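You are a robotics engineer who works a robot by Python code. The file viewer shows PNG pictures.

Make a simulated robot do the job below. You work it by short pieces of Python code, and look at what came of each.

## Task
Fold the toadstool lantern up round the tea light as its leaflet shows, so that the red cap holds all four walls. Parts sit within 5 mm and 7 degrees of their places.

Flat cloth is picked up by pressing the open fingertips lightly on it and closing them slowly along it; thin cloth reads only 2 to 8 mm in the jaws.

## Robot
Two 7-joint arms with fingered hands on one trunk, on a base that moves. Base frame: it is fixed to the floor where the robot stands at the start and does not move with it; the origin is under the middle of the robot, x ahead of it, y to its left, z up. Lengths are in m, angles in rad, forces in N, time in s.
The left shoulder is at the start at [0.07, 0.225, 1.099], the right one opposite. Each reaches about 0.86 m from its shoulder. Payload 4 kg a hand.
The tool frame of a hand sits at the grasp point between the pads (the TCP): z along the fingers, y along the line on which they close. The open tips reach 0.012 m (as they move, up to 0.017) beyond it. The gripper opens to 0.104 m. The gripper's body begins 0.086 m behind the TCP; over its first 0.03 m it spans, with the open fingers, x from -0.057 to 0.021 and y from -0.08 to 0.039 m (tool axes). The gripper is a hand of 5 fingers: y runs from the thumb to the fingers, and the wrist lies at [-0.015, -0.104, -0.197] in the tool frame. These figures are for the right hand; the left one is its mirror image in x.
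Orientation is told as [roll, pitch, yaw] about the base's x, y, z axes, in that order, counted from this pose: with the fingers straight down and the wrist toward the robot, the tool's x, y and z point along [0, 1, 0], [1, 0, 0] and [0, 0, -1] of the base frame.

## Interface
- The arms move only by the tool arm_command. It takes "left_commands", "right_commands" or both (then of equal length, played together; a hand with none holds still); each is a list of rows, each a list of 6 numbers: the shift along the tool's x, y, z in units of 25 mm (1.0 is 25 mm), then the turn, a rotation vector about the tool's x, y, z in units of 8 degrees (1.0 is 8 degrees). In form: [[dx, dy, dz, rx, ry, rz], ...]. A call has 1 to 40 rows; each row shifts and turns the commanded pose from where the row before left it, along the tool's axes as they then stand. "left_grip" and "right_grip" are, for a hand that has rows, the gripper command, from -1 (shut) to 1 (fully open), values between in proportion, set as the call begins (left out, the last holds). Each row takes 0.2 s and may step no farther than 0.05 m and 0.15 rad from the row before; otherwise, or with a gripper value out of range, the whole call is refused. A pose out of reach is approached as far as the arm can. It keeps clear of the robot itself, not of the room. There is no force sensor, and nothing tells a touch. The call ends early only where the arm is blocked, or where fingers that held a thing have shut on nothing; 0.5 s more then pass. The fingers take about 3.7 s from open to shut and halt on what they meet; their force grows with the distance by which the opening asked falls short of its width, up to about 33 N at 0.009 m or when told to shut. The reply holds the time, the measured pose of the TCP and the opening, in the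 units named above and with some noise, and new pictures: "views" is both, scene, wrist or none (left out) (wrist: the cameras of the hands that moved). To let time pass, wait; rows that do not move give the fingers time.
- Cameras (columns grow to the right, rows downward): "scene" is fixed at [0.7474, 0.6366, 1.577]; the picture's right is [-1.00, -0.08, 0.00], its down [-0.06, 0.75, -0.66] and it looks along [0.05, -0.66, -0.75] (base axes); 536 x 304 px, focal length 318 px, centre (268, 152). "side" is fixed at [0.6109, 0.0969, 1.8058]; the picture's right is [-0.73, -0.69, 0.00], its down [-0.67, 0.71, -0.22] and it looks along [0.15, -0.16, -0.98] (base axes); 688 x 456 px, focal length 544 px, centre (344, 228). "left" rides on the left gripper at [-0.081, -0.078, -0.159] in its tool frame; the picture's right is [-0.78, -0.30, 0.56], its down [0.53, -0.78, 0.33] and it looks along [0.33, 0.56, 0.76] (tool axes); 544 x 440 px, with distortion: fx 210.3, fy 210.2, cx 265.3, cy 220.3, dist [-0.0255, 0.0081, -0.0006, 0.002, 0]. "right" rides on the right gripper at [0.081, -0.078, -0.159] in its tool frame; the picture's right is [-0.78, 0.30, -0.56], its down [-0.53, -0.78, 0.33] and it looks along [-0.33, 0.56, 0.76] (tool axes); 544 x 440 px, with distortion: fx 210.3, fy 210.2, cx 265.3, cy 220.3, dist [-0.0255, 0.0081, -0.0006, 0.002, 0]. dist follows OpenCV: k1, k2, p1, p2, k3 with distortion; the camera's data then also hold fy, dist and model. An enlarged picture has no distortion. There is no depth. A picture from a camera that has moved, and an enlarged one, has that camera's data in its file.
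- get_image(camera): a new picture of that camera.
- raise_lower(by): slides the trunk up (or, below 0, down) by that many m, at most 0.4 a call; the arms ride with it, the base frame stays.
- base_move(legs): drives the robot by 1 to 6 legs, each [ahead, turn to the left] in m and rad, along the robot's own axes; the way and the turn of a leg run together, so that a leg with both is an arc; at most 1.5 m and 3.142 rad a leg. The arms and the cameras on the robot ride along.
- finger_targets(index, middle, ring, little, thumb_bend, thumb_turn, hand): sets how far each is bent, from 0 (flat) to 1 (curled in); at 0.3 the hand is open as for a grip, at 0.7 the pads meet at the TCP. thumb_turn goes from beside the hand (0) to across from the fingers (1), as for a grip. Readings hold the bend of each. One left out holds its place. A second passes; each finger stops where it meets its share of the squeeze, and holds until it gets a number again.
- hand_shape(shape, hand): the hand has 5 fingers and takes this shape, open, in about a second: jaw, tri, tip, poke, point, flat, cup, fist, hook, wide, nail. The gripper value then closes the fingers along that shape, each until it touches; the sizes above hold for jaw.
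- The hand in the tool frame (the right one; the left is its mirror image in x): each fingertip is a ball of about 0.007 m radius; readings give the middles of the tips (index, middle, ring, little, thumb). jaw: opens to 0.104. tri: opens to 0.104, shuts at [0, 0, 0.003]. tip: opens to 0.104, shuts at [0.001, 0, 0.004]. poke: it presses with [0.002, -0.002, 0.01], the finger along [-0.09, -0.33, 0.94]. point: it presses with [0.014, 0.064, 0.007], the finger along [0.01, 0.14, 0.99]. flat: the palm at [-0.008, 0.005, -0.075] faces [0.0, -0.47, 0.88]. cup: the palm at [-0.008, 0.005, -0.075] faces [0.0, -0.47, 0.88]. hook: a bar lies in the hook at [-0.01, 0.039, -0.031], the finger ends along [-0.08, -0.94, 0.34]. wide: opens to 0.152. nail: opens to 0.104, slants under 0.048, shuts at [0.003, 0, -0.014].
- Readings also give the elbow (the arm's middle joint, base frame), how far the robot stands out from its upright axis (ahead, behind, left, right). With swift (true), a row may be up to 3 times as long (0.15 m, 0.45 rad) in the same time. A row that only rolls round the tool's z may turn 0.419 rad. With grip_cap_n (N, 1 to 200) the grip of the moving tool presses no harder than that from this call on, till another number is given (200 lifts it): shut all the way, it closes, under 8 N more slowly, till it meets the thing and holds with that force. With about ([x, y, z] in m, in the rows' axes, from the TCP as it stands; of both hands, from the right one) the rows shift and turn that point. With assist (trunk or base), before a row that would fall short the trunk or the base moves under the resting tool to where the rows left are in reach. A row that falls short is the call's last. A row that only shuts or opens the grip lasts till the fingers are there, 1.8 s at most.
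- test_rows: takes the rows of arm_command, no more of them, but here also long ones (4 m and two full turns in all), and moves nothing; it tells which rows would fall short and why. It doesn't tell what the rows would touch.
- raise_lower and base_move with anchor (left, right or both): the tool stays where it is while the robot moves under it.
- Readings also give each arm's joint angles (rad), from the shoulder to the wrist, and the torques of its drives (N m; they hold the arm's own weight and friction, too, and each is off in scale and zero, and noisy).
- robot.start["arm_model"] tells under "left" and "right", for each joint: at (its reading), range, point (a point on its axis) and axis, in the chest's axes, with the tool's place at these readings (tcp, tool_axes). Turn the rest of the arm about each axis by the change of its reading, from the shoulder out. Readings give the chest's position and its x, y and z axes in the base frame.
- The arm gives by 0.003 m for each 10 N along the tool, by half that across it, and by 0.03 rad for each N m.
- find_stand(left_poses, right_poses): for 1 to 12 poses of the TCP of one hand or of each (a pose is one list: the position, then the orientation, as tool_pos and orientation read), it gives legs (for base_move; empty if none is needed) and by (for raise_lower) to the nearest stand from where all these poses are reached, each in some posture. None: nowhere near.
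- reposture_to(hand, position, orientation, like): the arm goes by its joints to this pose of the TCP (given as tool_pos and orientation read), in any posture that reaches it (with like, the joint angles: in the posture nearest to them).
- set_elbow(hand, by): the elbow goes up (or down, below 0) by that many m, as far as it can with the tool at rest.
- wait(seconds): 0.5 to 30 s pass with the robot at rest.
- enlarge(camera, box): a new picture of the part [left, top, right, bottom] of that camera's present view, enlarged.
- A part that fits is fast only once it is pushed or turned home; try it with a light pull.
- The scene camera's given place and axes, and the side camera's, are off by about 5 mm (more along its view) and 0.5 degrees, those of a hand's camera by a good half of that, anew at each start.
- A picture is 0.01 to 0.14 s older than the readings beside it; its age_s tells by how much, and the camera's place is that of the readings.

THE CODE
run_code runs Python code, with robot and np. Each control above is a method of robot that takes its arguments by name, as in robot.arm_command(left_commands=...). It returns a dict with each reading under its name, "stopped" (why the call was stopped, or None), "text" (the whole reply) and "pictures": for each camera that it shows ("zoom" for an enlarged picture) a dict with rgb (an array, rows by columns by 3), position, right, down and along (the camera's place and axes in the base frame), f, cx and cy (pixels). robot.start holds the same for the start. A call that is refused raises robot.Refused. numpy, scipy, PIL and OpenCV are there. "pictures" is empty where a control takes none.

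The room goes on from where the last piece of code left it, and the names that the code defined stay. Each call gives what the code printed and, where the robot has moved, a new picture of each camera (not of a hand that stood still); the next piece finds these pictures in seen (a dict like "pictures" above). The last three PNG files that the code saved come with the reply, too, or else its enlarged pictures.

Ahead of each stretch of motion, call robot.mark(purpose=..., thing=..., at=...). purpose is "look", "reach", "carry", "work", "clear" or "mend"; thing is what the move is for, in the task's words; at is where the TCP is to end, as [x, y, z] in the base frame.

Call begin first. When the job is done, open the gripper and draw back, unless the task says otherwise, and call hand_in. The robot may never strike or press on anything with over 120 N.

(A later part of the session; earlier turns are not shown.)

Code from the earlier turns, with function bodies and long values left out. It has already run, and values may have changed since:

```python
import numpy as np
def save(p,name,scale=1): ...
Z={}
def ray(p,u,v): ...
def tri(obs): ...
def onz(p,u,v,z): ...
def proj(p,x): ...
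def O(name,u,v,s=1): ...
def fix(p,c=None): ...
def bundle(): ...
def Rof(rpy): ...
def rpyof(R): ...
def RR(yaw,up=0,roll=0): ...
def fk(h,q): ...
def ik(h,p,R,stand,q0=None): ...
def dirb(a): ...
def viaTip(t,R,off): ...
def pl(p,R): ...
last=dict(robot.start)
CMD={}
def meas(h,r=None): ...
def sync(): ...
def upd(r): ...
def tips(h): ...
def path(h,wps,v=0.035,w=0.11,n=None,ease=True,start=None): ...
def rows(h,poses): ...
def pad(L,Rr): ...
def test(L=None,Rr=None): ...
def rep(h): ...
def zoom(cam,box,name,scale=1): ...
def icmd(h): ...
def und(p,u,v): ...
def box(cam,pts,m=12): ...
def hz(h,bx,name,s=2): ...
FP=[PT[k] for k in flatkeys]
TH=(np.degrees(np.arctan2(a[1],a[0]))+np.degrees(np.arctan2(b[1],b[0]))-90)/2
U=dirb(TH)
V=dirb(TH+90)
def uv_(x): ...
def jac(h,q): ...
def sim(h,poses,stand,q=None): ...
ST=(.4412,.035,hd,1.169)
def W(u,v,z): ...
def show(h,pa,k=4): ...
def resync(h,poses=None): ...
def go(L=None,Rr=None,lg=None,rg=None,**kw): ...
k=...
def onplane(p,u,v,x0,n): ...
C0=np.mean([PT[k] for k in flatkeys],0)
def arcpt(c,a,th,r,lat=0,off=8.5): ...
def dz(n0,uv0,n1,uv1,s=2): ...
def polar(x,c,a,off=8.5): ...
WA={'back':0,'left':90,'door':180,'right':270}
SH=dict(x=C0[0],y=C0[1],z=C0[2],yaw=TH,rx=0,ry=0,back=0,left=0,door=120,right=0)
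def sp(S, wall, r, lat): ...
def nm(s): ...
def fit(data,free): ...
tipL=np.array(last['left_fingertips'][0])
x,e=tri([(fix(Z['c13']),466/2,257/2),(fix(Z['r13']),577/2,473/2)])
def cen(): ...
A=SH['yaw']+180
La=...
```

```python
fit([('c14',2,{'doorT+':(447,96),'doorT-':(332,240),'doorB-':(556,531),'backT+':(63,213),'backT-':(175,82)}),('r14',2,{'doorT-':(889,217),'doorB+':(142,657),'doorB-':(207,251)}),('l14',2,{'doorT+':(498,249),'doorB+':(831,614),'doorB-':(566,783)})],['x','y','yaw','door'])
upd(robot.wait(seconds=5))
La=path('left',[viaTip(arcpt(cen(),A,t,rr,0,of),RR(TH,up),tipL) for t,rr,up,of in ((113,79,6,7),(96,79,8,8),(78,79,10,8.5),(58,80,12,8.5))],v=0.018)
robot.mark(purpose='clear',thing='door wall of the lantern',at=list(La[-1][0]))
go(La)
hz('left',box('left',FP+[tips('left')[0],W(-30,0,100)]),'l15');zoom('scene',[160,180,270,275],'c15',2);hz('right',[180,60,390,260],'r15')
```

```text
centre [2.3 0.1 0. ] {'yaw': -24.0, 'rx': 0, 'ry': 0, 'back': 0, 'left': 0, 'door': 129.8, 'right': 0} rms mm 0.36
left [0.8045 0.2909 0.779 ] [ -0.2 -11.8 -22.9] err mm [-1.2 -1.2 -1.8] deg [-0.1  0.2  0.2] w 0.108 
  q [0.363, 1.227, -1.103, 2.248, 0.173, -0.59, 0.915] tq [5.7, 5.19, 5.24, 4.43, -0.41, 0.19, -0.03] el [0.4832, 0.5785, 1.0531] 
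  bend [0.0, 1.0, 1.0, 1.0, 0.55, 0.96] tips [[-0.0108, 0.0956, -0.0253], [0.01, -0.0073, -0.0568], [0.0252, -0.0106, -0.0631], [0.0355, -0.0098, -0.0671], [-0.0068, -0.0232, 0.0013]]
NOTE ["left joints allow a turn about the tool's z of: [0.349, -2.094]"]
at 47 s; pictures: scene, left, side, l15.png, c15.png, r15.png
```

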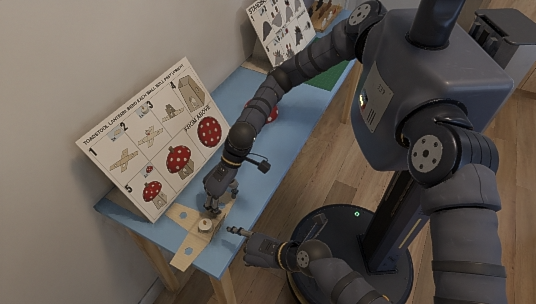

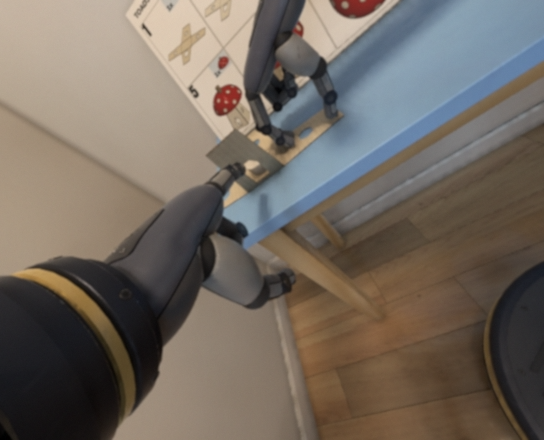

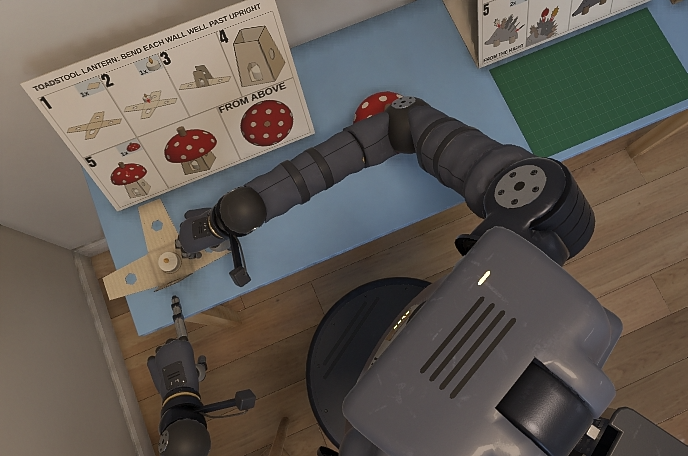

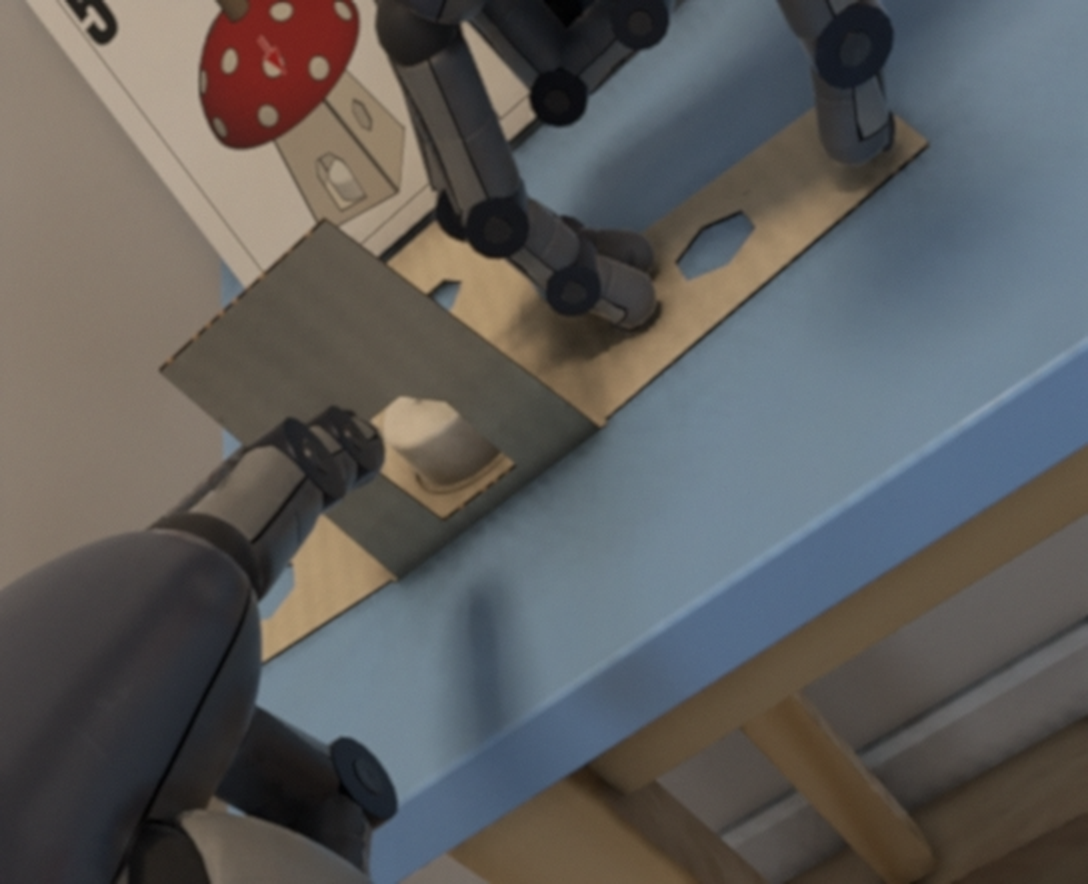

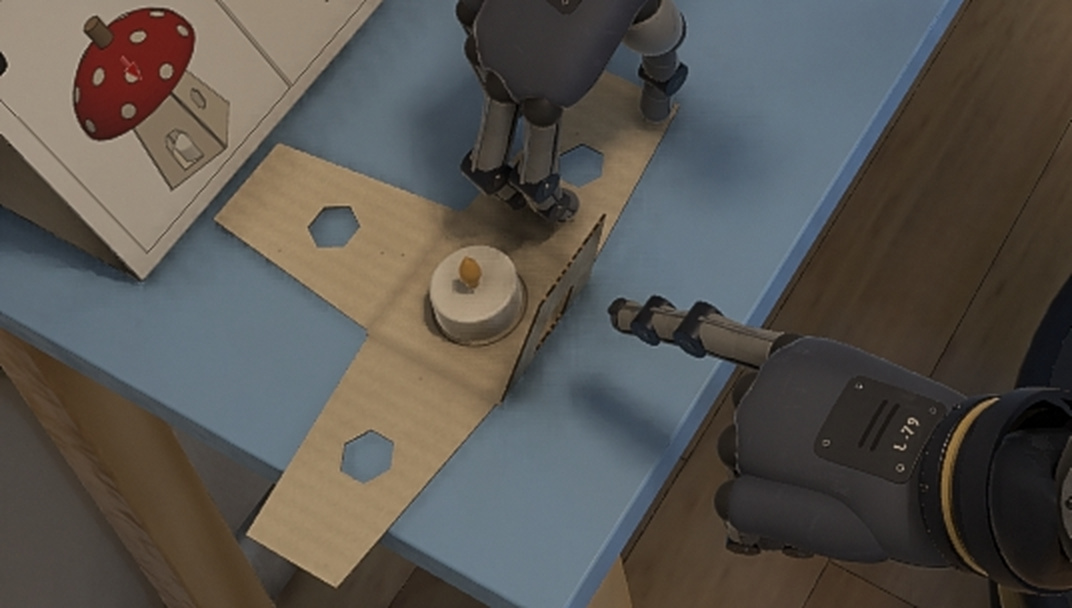

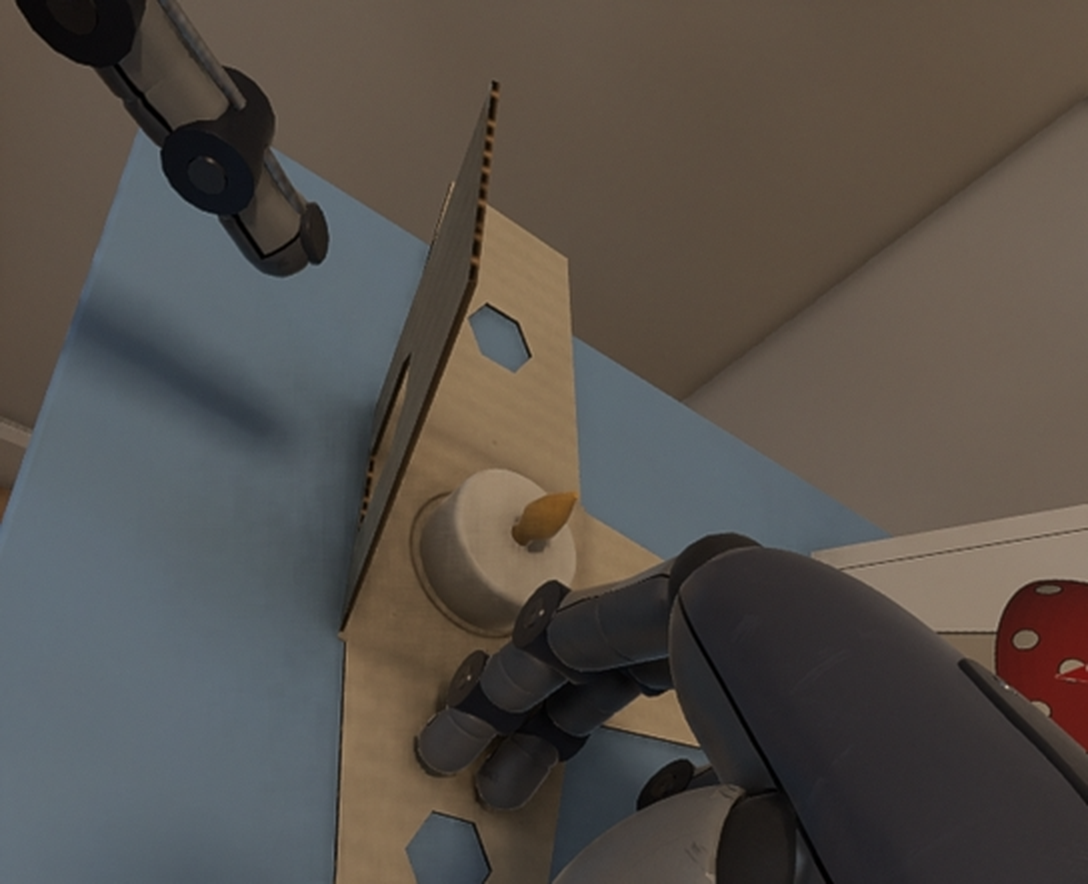

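```python
fit([('c15',2,{'doorT+':(604,214),'doorT-':(540,303),'doorB-':(501,403)}),('r15',2,{'doorT+':(474,280),'doorT-':(496,82),'doorB+':(341,635)}),('l15',2,{'doorT+':(323,220),'doorT-':(161,368),'doorB+':(603,425),'doorB-':(396,580)})],['door'])
upd(robot.wait(seconds=4))
hz('right',[180,60,390,260],'r16')
```

```text
centre [2.3 0.1 0. ] {'yaw': -24.0, 'rx': 0, 'ry': 0, 'back': 0, 'left': 0, 'door': 74.0, 'right': 0} rms mm 0.33
at 51 s; pictures: scene, side, r16.png
```

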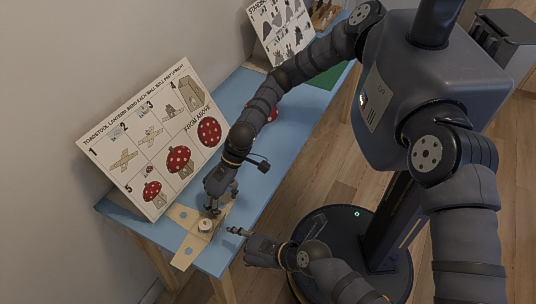

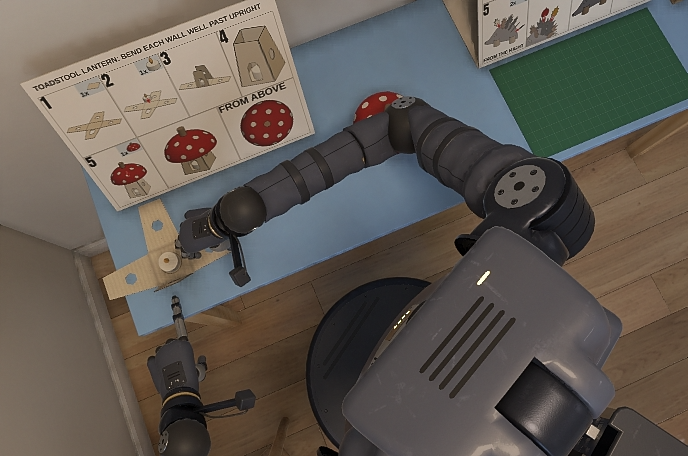

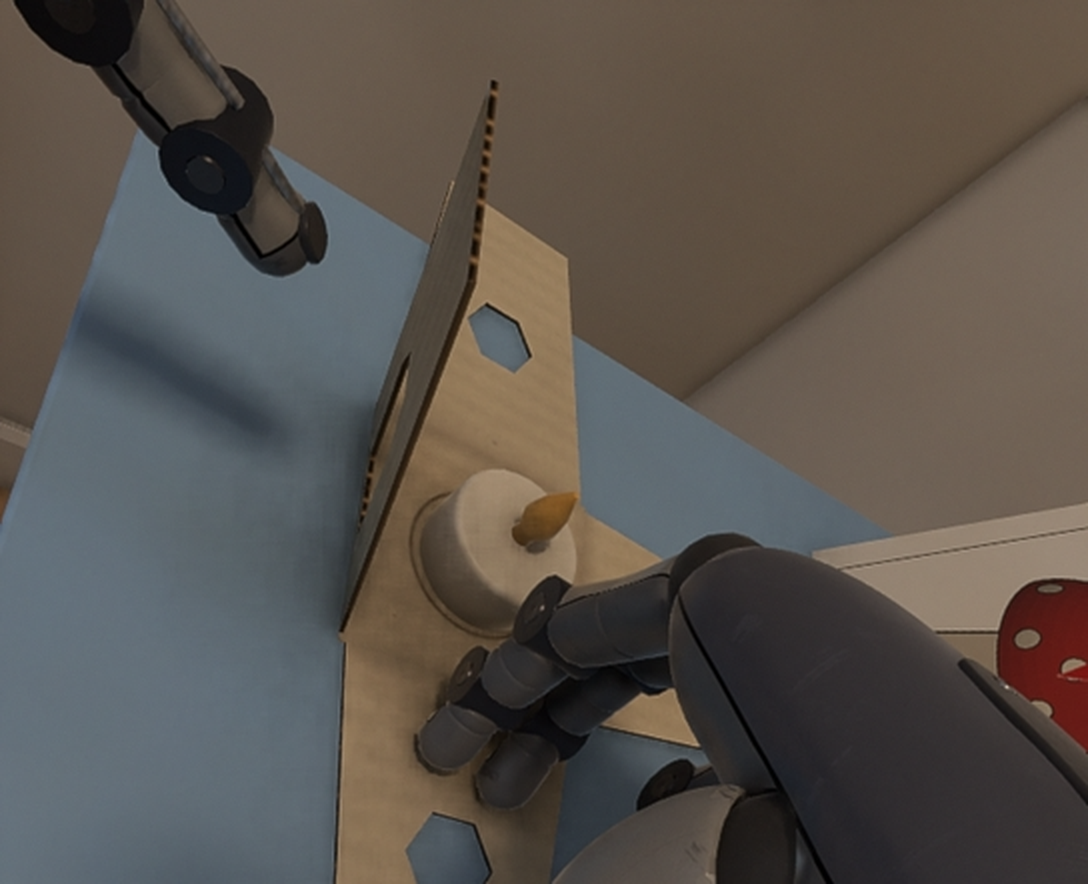

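```python
def wpt(c,a,th,r,lat=0): return arcpt(c,a,th,r,lat,0.7)
for z in (1.169,1.22):
  for up in (0,8,16):
    for h in ('left','right'):
        q=last[h+'_joint angles'];o=[]
        for a in (0,30,60,80,95):
            q,e,el=ik(h,wpt(cen(),A+a,90-up,84),RR(SH['yaw']+a,up),ST[:3]+(z,),q);o.append(round(e,2))
            if (h,a) in(('left',95),('right',0)): k=(q.round(2),el.round(2))
        print(z,up,h,o,k)
for up in (0,8,16):
    La=path('left',[(wpt(cen(),A,90-up,135),RR(SH['yaw'],up))]+[(wpt(cen(),A+a,90-up,84),RR(SH['yaw']+a,up)) for a in range(0,96,15)],ease=False,w=.14)
    Ra=path('right',[(W(0,-200,100),RR(60)),(W(40,-420,160),RR(40))],n=14)
    print(up,len(La));test(La,Ra)
```

```text
1.169 0 left [np.float64(0.0), np.float64(0.0), np.float64(0.0), np.float64(0.0), np.float64(0.0)] (array([ 0.42, -0.4 , -0.37,  1.58, -0.92, -1.94,  1.16]), array([0.63, 0.16, 0.9 ]))
1.169 0 right [np.float64(0.0), np.float64(0.0), np.float64(0.0), np.float64(0.0), np.float64(0.0)] (array([ 0.61, -0.4 , -0.84,  1.32, -0.45, -1.91,  1.3 ]), array([ 0.7 , -0.01,  0.93]))
1.169 8 left [np.float64(0.0), np.float64(0.0), np.float64(0.0), np.float64(0.0), np.float64(0.0)] (array([ 0.39, -0.4 , -0.48,  1.53, -1.02, -1.93,  1.23]), array([0.62, 0.15, 0.9 ]))
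1.169 8 right [np.float64(0.0), np.float64(0.0), np.float64(0.0), np.float64(0.0), np.float64(0.0)] (array([ 0.59, -0.4 , -0.96,  1.32, -0.55, -1.91,  1.36]), array([ 0.69, -0.01,  0.93]))
1.169 16 left [np.float64(0.0), np.float64(0.0), np.float64(0.0), np.float64(0.0), np.float64(0.0)] (array([ 0.37, -0.4 , -0.57,  1.47, -1.13, -1.92,  1.3 ]), array([0.62, 0.15, 0.9 ]))
1.169 16 right [np.float64(0.0), np.float64(0.0), np.float64(0.0), np.float64(0.0), np.float64(0.0)] (array([ 0.57, -0.4 , -1.08,  1.29, -0.64, -1.92,  1.43]), array([ 0.69, -0.01,  0.92]))
1.22 0 left [np.float64(0.0), np.float64(0.0), np.float64(0.0), np.float64(0.0), np.float64(0.0)] (array([ 0.35, -0.4 , -0.34,  1.5 , -0.92, -1.81,  1.24]), array([0.61, 0.15, 0.94]))
1.22 0 right [np.float64(0.0), np.float64(0.0), np.float64(0.0), np.float64(0.0), np.float64(0.0)] (array([ 0.53, -0.4 , -0.83,  1.24, -0.51, -1.77,  1.34]), array([ 0.68, -0.01,  0.97]))
1.22 8 left [np.float64(0.0), np.float64(0.0), np.float64(0.0), np.float64(0.0), np.float64(0.0)] (array([ 0.32, -0.4 , -0.45,  1.45, -1.03, -1.81,  1.33]), array([0.61, 0.15, 0.94]))
1.22 8 right [np.float64(0.0), np.float64(0.0), np.float64(0.0), np.float64(0.0), np.float64(0.0)] (array([ 0.5 , -0.4 , -0.94,  1.23, -0.61, -1.78,  1.41]), array([ 0.68, -0.01,  0.97]))
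1.22 16 left [np.float64(0.0), np.float64(0.0), np.float64(0.0), np.float64(0.0), np.float64(0.0)] (array([ 0.31, -0.4 , -0.54,  1.37, -1.13, -1.82,  1.42]), array([0.6 , 0.15, 0.94]))
1.22 16 right [np.float64(0.0), np.float64(0.0), np.float64(0.0), np.float64(0.0), np.float64(0.0)] (array([ 0.5 , -0.4 , -1.07,  1.18, -0.69, -1.8 ,  1.51]), array([ 0.67, -0.01,  0.96]))
0 18
every row is in reach
left fingertips at the last pose, as now bent (base frame): [[0.995, 0.264, 0.87], [0.934, 0.179, 0.902], [0.919, 0.182, 0.908], [0.909, 0.186, 0.912], [0.942, 0.156, 0.843]]
right fingertips at the last pose, as now bent (base frame): [[0.848, -0.161, 0.919], [0.859, -0.175, 0.919], [0.84, -0.212, 0.979], [0.846, -0.221, 0.985], [0.805, -0.209, 0.92]]
8 18
every row is in reach
left fingertips at the last pose, as now bent (base frame): [[0.989, 0.249, 0.882], [0.926, 0.161, 0.899], [0.91, 0.163, 0.905], [0.9, 0.167, 0.909], [0.937, 0.146, 0.838]]
right fingertips at the last pose, as now bent (base frame): [[0.848, -0.161, 0.919], [0.859, -0.175, 0.919], [0.84, -0.212, 0.979], [0.846, -0.221, 0.985], [0.805, -0.209, 0.92]]
16 17
every row is in reach
left fingertips at the last pose, as now bent (base frame): [[0.982, 0.233, 0.892], [0.918, 0.144, 0.894], [0.903, 0.145, 0.899], [0.892, 0.149, 0.903], [0.933, 0.137, 0.833]]
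right fingertips at the last pose, as now bent (base frame): [[0.848, -0.161, 0.919], [0.859, -0.175, 0.919], [0.84, -0.212, 0.979], [0.846, -0.221, 0.985], [0.805, -0.209, 0.92]]
at 51 s; pictures: scene, side
```

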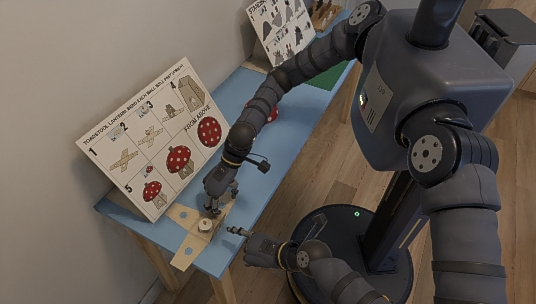

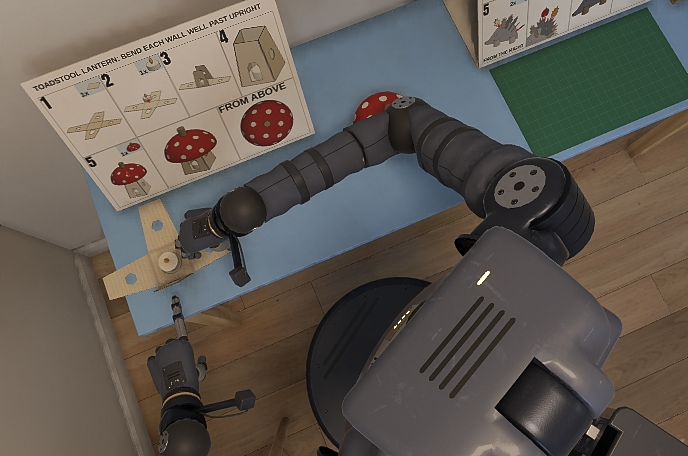

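```python
p,R=CMD['right'];q=fix(Z['l15'])
for n,uv,x in [('PIP',(496,228),.018),('DIP',(572,291),.016),('tip',(630,300),.009),('thIP',(858,48),.009),('thtip',(852,130),0),('ringPIP',(557,98),-.018)]:
    print(n,R.T@(onplane(q,uv[0]/2,uv[1]/2,p+R[:,0]*x,R[:,0])-p))
p,R=W(0.7,0.2,30),RR(45);q=fix(Z['l7'])
for n,uv,x in [('MCP',(62,205),.012),('PIP',(195,391),.018),('DIP',(288,452),.016),('thIP',(440,261),.009),('thMP',(358,88),0),('ringPIP',(291,275),-.018),('ringDIP',(305,175),-.018)]:
    print(n,R.T@(onplane(q,uv[0]/2,uv[1]/2,p+R[:,0]*x,R[:,0])-p))
p,R=CMD['left']
for n,a,b in [('PIP',(205,174),(690,331))]:
    x,e=tri([(fix(Z['r15']),a[0]/2,a[1]/2),(fix(Z['c15']),646/2,326/2)]);print('left DIP',R.T@(x-p),e)
```

```text
PIP [ 0.018   0.0409 -0.0398]
DIP [ 0.016   0.0376 -0.0145]
tip [0.009  0.0305 0.0003]
thIP [ 0.009  -0.0414 -0.0205]
thtip [-0.     -0.0314 -0.0004]
ringPIP [-0.018   0.0232 -0.0412]
MCP [ 0.012   0.0316 -0.0796]
PIP [ 0.018   0.0361 -0.0345]
DIP [ 0.016   0.0293 -0.0102]
thIP [ 0.009  -0.0341 -0.0179]
thMP [-0.     -0.0393 -0.0522]
ringPIP [-0.018   0.0159 -0.036 ]
ringDIP [-0.018  -0.0054 -0.0485]
left DIP [-0.0106  0.0853 -0.0281] [0.0019005405225666217, 0.00190054052256675]
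at 51 s; pictures: none, as the robot has not moved
```

```python
def hand_caps(h,w=None,mode=None):
    mode=mode or ('tri' if h=='right' else 'point')
    C=[];M=[(.010,.030,-.077),(-.010,.033,-.082),(-.028,.030,-.080),(-.046,.024,-.075)]
    for m in M: C.append(('palm',m,(m[0]*.6-.006,-.04,-.122),.014))
    C+=[('wrist',(-.015,-.07,-.152),(-.015,-.104,-.197),.046),('cam',(.085,-.085,-.168),(.085,-.085,-.168),.026),('cambar',(.08,-.085,-.168),(0,-.07,-.15),.01)]
    def fing(n,*P): 
        for i,(a,b) in enumerate(zip(P,P[1:])): C.append((n+('tip' if i==len(P)-2 else ''),a,b,.007 if i==len(P)-2 else .009))
    def curl(n,m): x=m[0];fing(n+'_c',m,(x,.018,m[2]+.044),(x,-.004,m[2]+.033),(x,-.006,m[2]+.02))
    curl('ring',M[2]);curl('little',M[3])
    if mode=='tri':
        y=(last[h+'_grip_width'] if w is None else w)/2+.0075
        fing('index',M[0],(.009,.025+.5*y,-.035),(.009,.013+.8*y,-.011),(.008,y,.004))
        fing('middle',M[1],(-.009,.03+.5*y,-.037),(-.009,.015+.8*y,-.011),(-.009,y,.004))
        fing('thumb',(0,-.028-.45*y,-.05),(0,-.013-.87*y,-.017),(0,-y-.001,.003))
    else:
        fing('index',M[0],(.011,.063,-.05),(.011,.083,-.034),(.011,.0956,-.0253));curl('middle',M[1])
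        fing('thumb',(.004,-.038,-.05),(.006,-.033,-.018),(.007,-.023,.001))
    C.append(('thenar',(0,-.025,-.09),(0,-.037,-.06),.017))
    N=[];P=[];Rd=[]
    for n,a,b,r in C:
        a=np.array(a);b=np.array(b);k=max(1,int(np.linalg.norm(b-a)/(r*.6)))
        for t in np.linspace(0,1,k+1): N.append(n);P.append(a+(b-a)*t);Rd.append(r)
    P=np.array(P)*([1,1,1] if h=='right' else [-1,1,1])
    return np.array(N),P,np.array(Rd)
def wallpts(S,w):
    a,b,c,d=[sp(S,w,r,l) for r,l in((0,-34.6),(0,34.6),(95,-22.8),(95,22.8))]
    s,t=np.meshgrid(np.linspace(0,1,15),np.linspace(0,1,24));s=s.ravel()[:,None];t=t.ravel()[:,None]
    return (a*(1-s)+b*s)*(1-t)+(c*(1-s)+d*s)*t
from scipy.spatial.distance import cdist
def clear(h,poses,S=None,w=None,other=None,mode=None,lim=40):
    N,P,Rd=hand_caps(h,w,mode);best={}
    def put(k,d,i):
        j=int(np.argmin(d))
        if k not in best or d[j]*1000<best[k][0]: best[k]=(round(float(d[j])*1000,1),str(N[j]),i)
    for i,(p,R) in enumerate(poses):
        X=p+P@R.T;Si=SH if S is None else (S(i) if callable(S) else S)
        for wl in WA: put(wl,cdist(X,wallpts(Si,wl)).min(1)-Rd,i)
        d=X-C0;u,v,z=d@U,d@V,d[:,2]
        e=np.stack([-.1045-u,v-.100,z+.0015],1);put('table',np.linalg.norm(np.maximum(e,0),axis=1)+np.minimum(e.max(1),0)-Rd,i)
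        e=np.stack([(.137-u)*.874+z*.486,v-.061,z-.275,-.36-v],1);put('leaflet',np.linalg.norm(np.maximum(e,0),axis=1)+np.minimum(e.max(1),0)-Rd,i)
        put('room',.43-v-Rd,i)
        if other:
            oh='left' if h=='right' else 'right';N2,P2,R2_=hand_caps(oh);op,oR=other[min(i,len(other)-1)]
            put('other',(cdist(X,op+P2@oR.T)-R2_).min(1)-Rd,i)
    print(h,{k:v for k,v in best.items() if v[0]<lim or k=='other'})
c1=W(-18,12,0);ROT1=110
A=SH['yaw']+180;Ab=SH['yaw']+ROT1
La=path('left',[viaTip(W(-135,50,60),RR(-35,16),tipL),viaTip(W(-125,140,25),RR(-50,22),tipL),viaTip(arcpt(c1,Ab,0,132,18,14),RR(-58,24),tipL)])
Rp=RR(SH['yaw'],14)
Ra=path('right',[(CMD['right'][0]+[0,-.004,.04],RR(48,-2)),(W(-35,-75,125),RR(20,5)),(wpt(cen(),A,75,130),Rp),(wpt(cen(),A,74,86),Rp)])
print(len(La),len(Ra));test(La,Ra);clear('left',La);clear('right',Ra,other=La);show('right',Ra);show('left',La)
```

```text
10 18
every row is in reach
left fingertips at the last pose, as now bent (base frame): [[0.938, 0.4, 0.747], [0.899, 0.502, 0.735], [0.909, 0.515, 0.739], [0.918, 0.522, 0.743], [0.889, 0.486, 0.674]]
right fingertips at the last pose, as now bent (base frame): [[0.937, 0.233, 0.848], [0.93, 0.216, 0.848], [0.877, 0.222, 0.897], [0.869, 0.214, 0.902], [0.878, 0.249, 0.834]]
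left {'door': (37.5, 'indextip', 0)}
right {'back': (37.9, 'middletip', 0), 'door': (23.5, 'ring_c', 17), 'right': (16.6, 'middletip', 0), 'table': (18.1, 'indextip', 0), 'other': (93.6, 'index', 0)}
   right [ 0.76  0.37 -1.16  1.8   0.57 -1.23  0.51] [ 0.782 -0.243  0.948]
   right [ 0.8   0.31 -1.11  1.97  0.41 -1.51  0.81] [ 0.79  -0.223  0.952]
   right [ 0.8   0.09 -1.18  1.93  0.08 -1.83  1.16] [ 0.787 -0.149  0.945]
   right [ 0.82 -0.22 -1.24  1.57 -0.16 -2.04  1.44] [ 0.765 -0.049  0.957]
   right [ 0.8  -0.34 -1.25  1.33 -0.25 -2.06  1.61] [ 0.746 -0.016  0.961]
   right [ 0.78 -0.32 -1.27  1.3  -0.26 -2.02  1.63] [ 0.743 -0.02   0.954]
   left [ 0.36  1.3  -1.11  2.22  0.19 -0.46  0.89] [0.47  0.585 1.075]
   left [ 1.3   1.38 -2.15  1.77  0.24  0.34  0.81] [0.495 0.597 1.138]
   left [ 1.13  0.94 -2.13  0.93  0.28  0.99  0.82] [0.617 0.55  1.07 ]
   left [ 1.08  0.83 -2.12  0.74  0.29  1.1   0.83] [0.637 0.53  1.049]
at 51 s; pictures: scene, side
```

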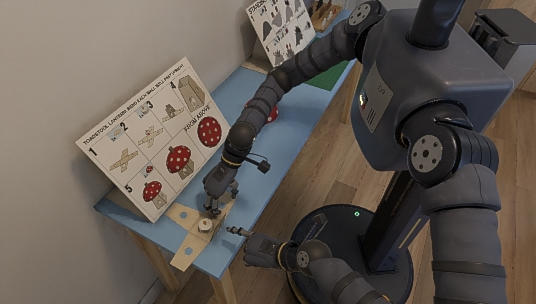

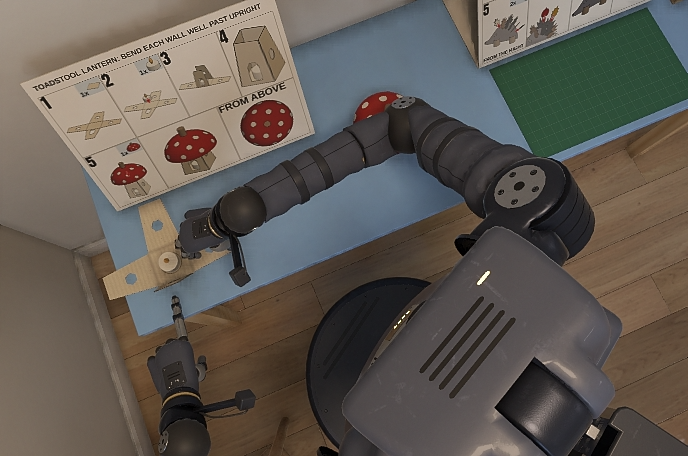

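```python
La=path('left',[viaTip(W(-135,50,60),RR(-30,12),tipL),viaTip(W(-125,140,25),RR(-44,15),tipL),viaTip(arcpt(c1,Ab,0,126,18,14),RR(-52,20),tipL)],n=14)
Ra=path('right',[(CMD['right'][0]+[0,-.004,.04],RR(46,-2)),(W(-42,-70,95),RR(15,6)),(wpt(cen(),A,74,100,25),RR(-15,12)),(wpt(cen(),A,74,86),Rp)],n=16)
r=test(La,Ra);clear('left',La);clear('right',Ra,other=La,w=0.04);show('right',Ra);show('left',La,2)
robot.mark(purpose='reach',thing='door wall of the lantern',at=list(Ra[-1][0]))
if 'every row is in reach' in r['text']:
    go(La,Ra,rg=0.04)
    hz('right',[160,150,380,380],'r17');zoom('scene',[160,180,270,275],'c17',2);hz('left',box('left',FP+[W(-60,0,120)]),'l17')
```

```text
every row is in reach
left fingertips at the last pose, as now bent (base frame): [[0.937, 0.394, 0.747], [0.888, 0.492, 0.742], [0.897, 0.505, 0.747], [0.905, 0.513, 0.75], [0.877, 0.478, 0.681]]
right fingertips at the last pose, as now bent (base frame): [[0.937, 0.233, 0.848], [0.93, 0.216, 0.848], [0.877, 0.223, 0.897], [0.869, 0.214, 0.902], [0.878, 0.249, 0.833]]
left {'door': (33.8, 'indextip', 0)}
right {'door': (17.5, 'indextip', 13), 'right': (18.2, 'middletip', 0), 'table': (19.6, 'indextip', 0), 'other': (89.5, 'index', 0)}
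   right [ 0.76  0.37 -1.15  1.8   0.56 -1.24  0.53] [ 0.782 -0.243  0.947]
   right [ 0.76  0.3  -1.13  1.95  0.33 -1.5   0.85] [ 0.781 -0.22   0.942]
   right [ 0.72  0.08 -1.2   1.89 -0.02 -1.81  1.2 ] [ 0.768 -0.148  0.926]
   right [ 0.73 -0.18 -1.24  1.59 -0.25 -2.01  1.45] [ 0.749 -0.065  0.934]
   right [ 0.74 -0.33 -1.23  1.3  -0.32 -2.01  1.59] [ 0.735 -0.019  0.949]
   left [ 0.36  1.28 -1.11  2.24  0.19 -0.52  0.9 ] [0.474 0.583 1.067]
   left [ 0.36  1.39 -1.13  2.21  0.23 -0.35  0.86] [0.459 0.591 1.101]
   left [ 0.53  1.48 -1.3   2.11  0.55 -0.14  0.53] [0.453 0.596 1.128]
   left [ 1.96  1.2  -2.97  1.88  1.14  0.33  0.13] [0.547 0.589 1.198]
   left [ 1.83  0.98 -3.    1.61  1.03  0.62  0.35] [0.614 0.567 1.197]
   left [ 1.65  0.87 -2.94  1.38  0.99  0.8   0.44] [0.65  0.548 1.167]
   left [ 1.48  0.77 -2.88  1.14  0.98  0.95  0.51] [0.674 0.529 1.129]
   left [ 1.42  0.73 -2.86  1.04  0.98  1.    0.54] [0.681 0.52  1.112]
left [0.8961 0.4658 0.6911] [ -0.2 -19.6 -51.5] err mm [-1.6  1.  -0.5] deg [0.2 0.4 0.5] w 0.108 
  q [0.298, 0.763, -0.335, 1.054, 1.909, -1.108, -1.625] tq [8.22, 6.68, 5.4, 4.57, 0.63, -0.2, -0.04] el [0.5313, 0.5046, 0.9415] 
  bend [0.0, 1.0, 1.0, 1.0, 0.56, 0.96] tips [[-0.0108, 0.0956, -0.0253], [0.01, -0.0073, -0.0568], [0.0252, -0.0106, -0.0631], [0.0355, -0.0098, -0.0671], [-0.0068, -0.0232, 0.0013]]
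right [0.9048 0.239  0.8438] [  0.  -13.9 -24. ] err mm [-0.9  1.5 -0.7] deg [ 0.   0.1 -0. ] w 0.0401 
  q [1.112, -0.284, -1.623, 1.3, 0.347, -2.005, 2.016] tq [14.31, -3.99, 5.73, 2.31, -0.92, -0.33, 0.01] el [0.8054, -0.0228, 1.0317] 
  bend [0.55, 0.55, 0.95, 0.96, 0.53, 1.0] tips [[0.0098, 0.0271, 0.004], [-0.0092, 0.0263, 0.0052], [-0.0248, -0.0075, -0.0567], [-0.0373, -0.0084, -0.0615], [-0.0001, -0.027, 0.0031]]
NOTE ["left joints allow a turn about the tool's z of: [1.571, -0.698]", "right joints allow a turn about the tool's z of: [0.175, -3.491]"]
at 57 s; pictures: scene, right, left, side, r17.png, c17.png, l17.png
```

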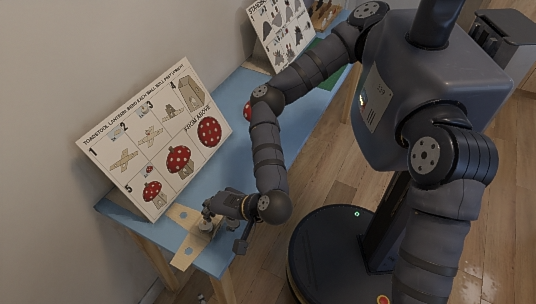

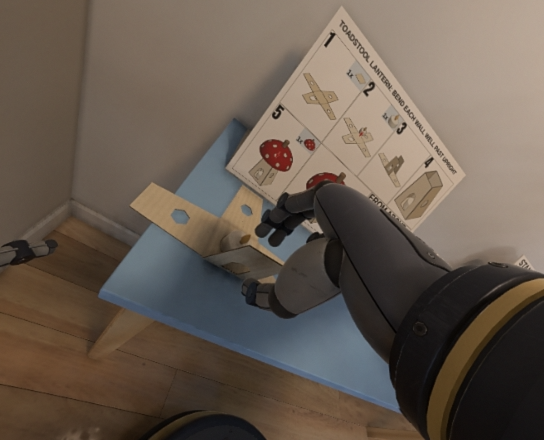

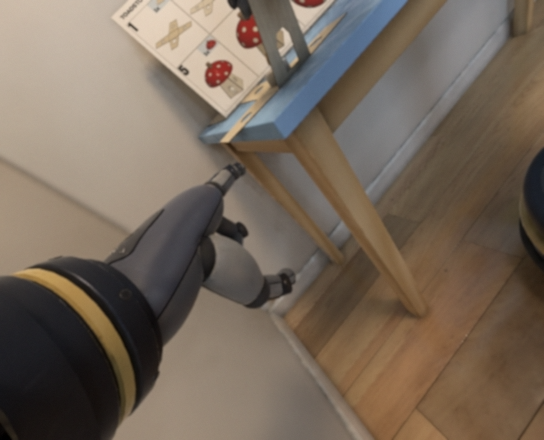

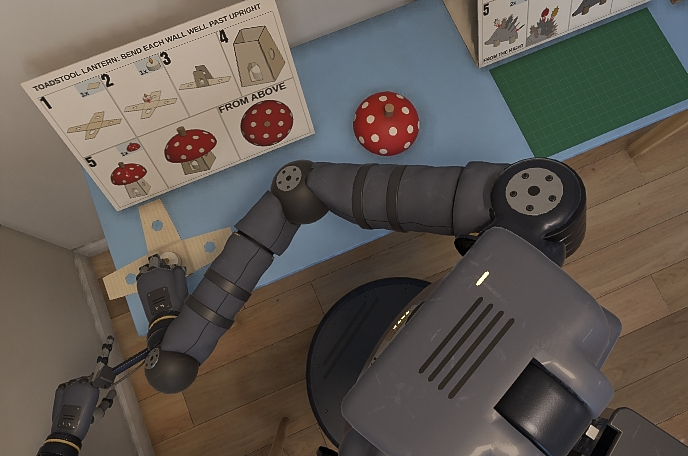

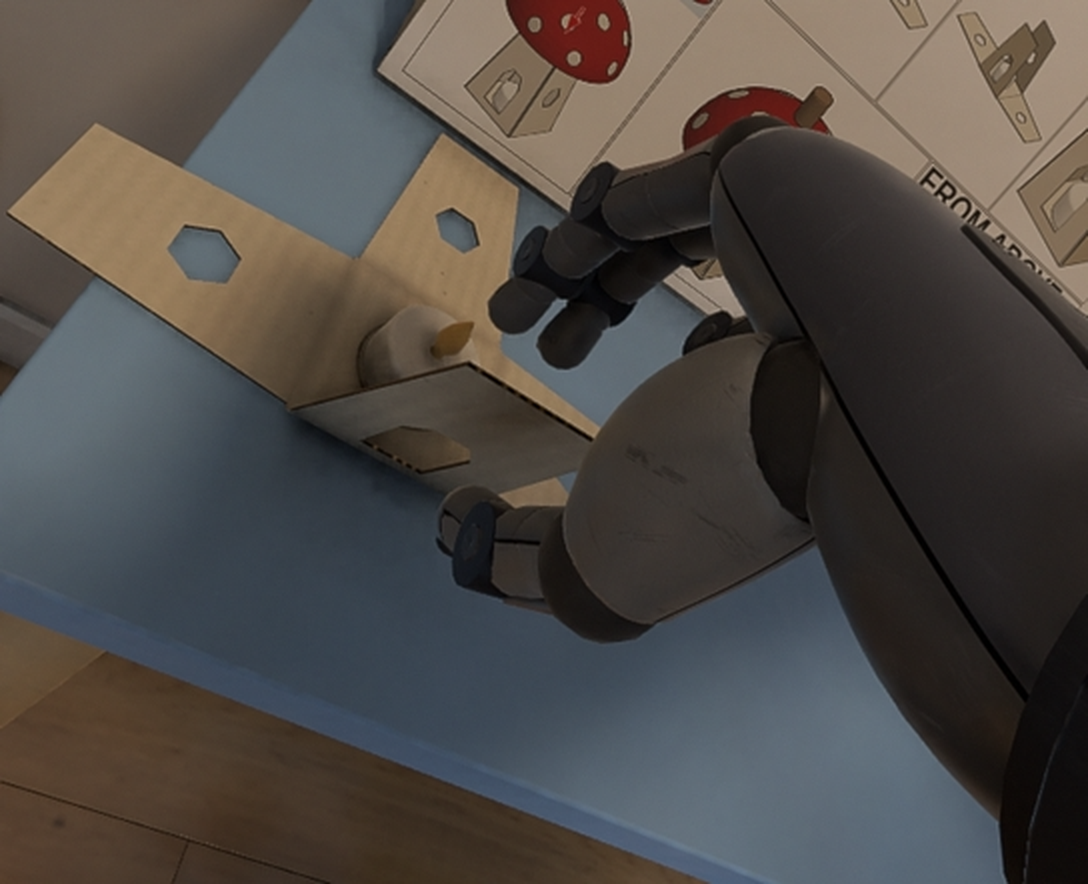

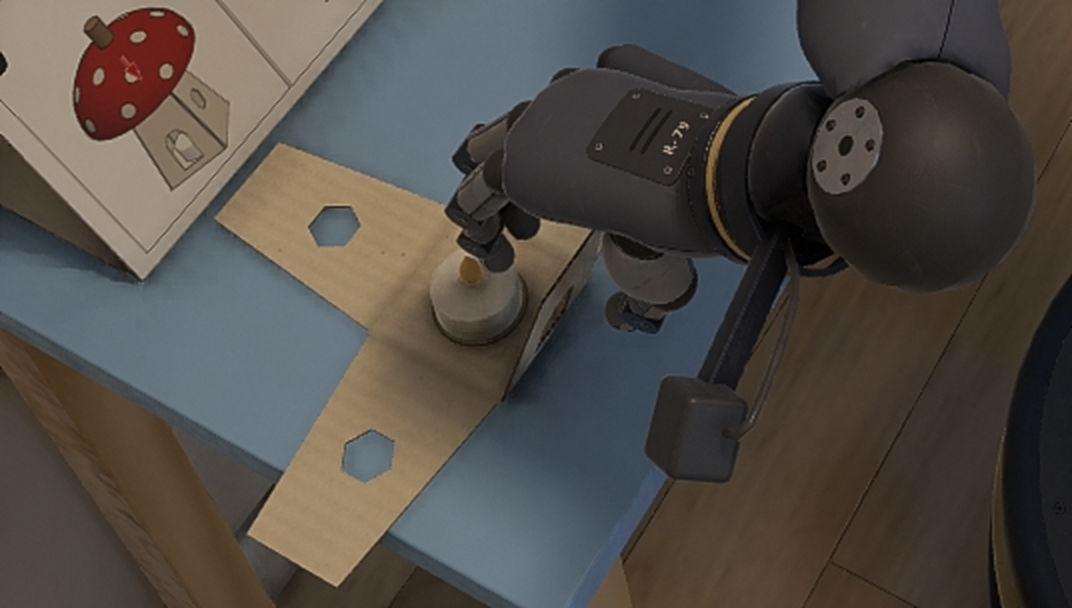

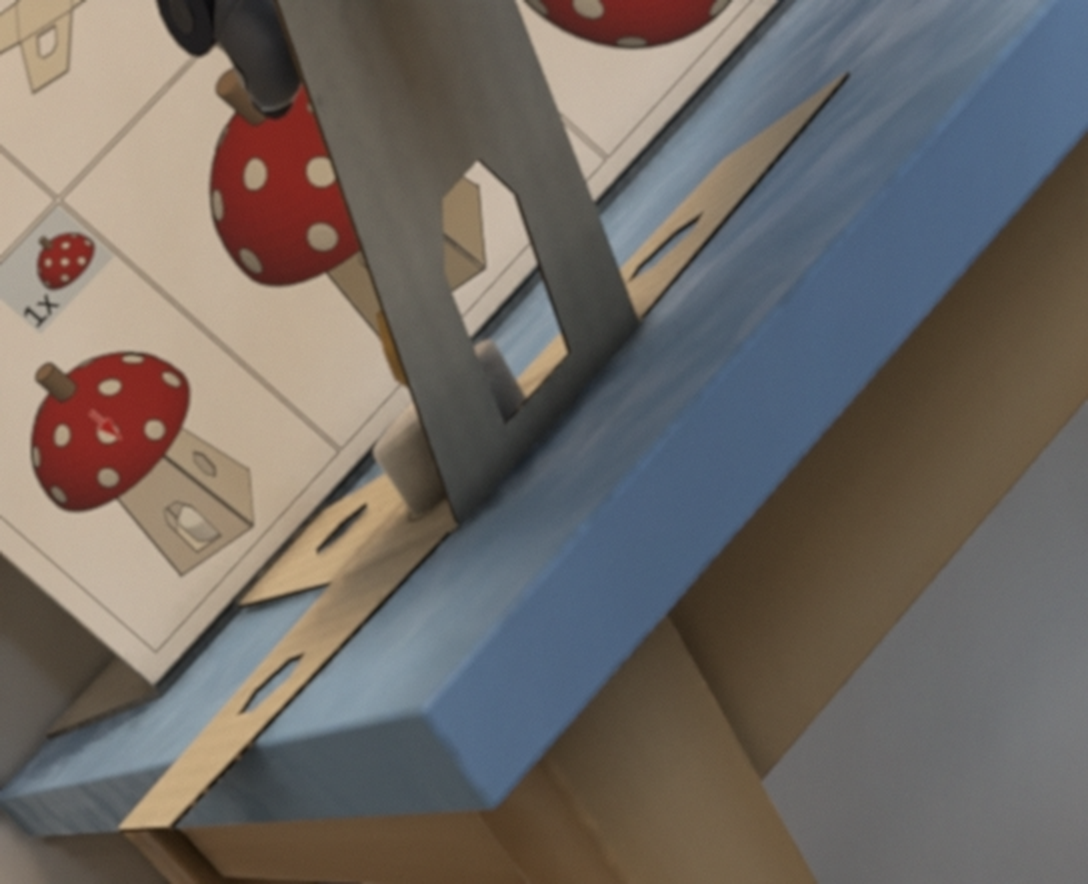

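```python
go(Rr=[CMD['right']]*2,rg=0.0,grip_cap_n=5)
hz('right',[160,150,380,380],'r18');zoom('scene',[160,180,270,275],'c18',2);hz('left',[190,0,360,150],'l18')
```

```text
right [0.9046 0.2388 0.8441] [  0.1 -13.9 -23.9] err mm [-1.1  1.3 -0.4] deg [0.1 0.  0.1] w 0.0 
  q [1.112, -0.283, -1.623, 1.304, 0.347, -2.005, 2.016] tq [14.34, -4.81, 6.08, 2.15, -0.71, -0.47, -0.08] el [0.8061, -0.021, 1.0318] 
  bend [0.71, 0.71, 0.98, 0.99, 0.68, 1.0] tips [[0.0091, 0.0023, 0.004], [-0.0084, 0.0039, 0.0038], [-0.0248, -0.007, -0.06], [-0.0361, -0.0078, -0.0659], [0.0001, -0.0097, 0.0033]]
NOTE ["right joints allow a turn about the tool's z of: [0.175, -3.491]"]
at 59 s; pictures: scene, right, side, r18.png, c18.png, l18.png
```

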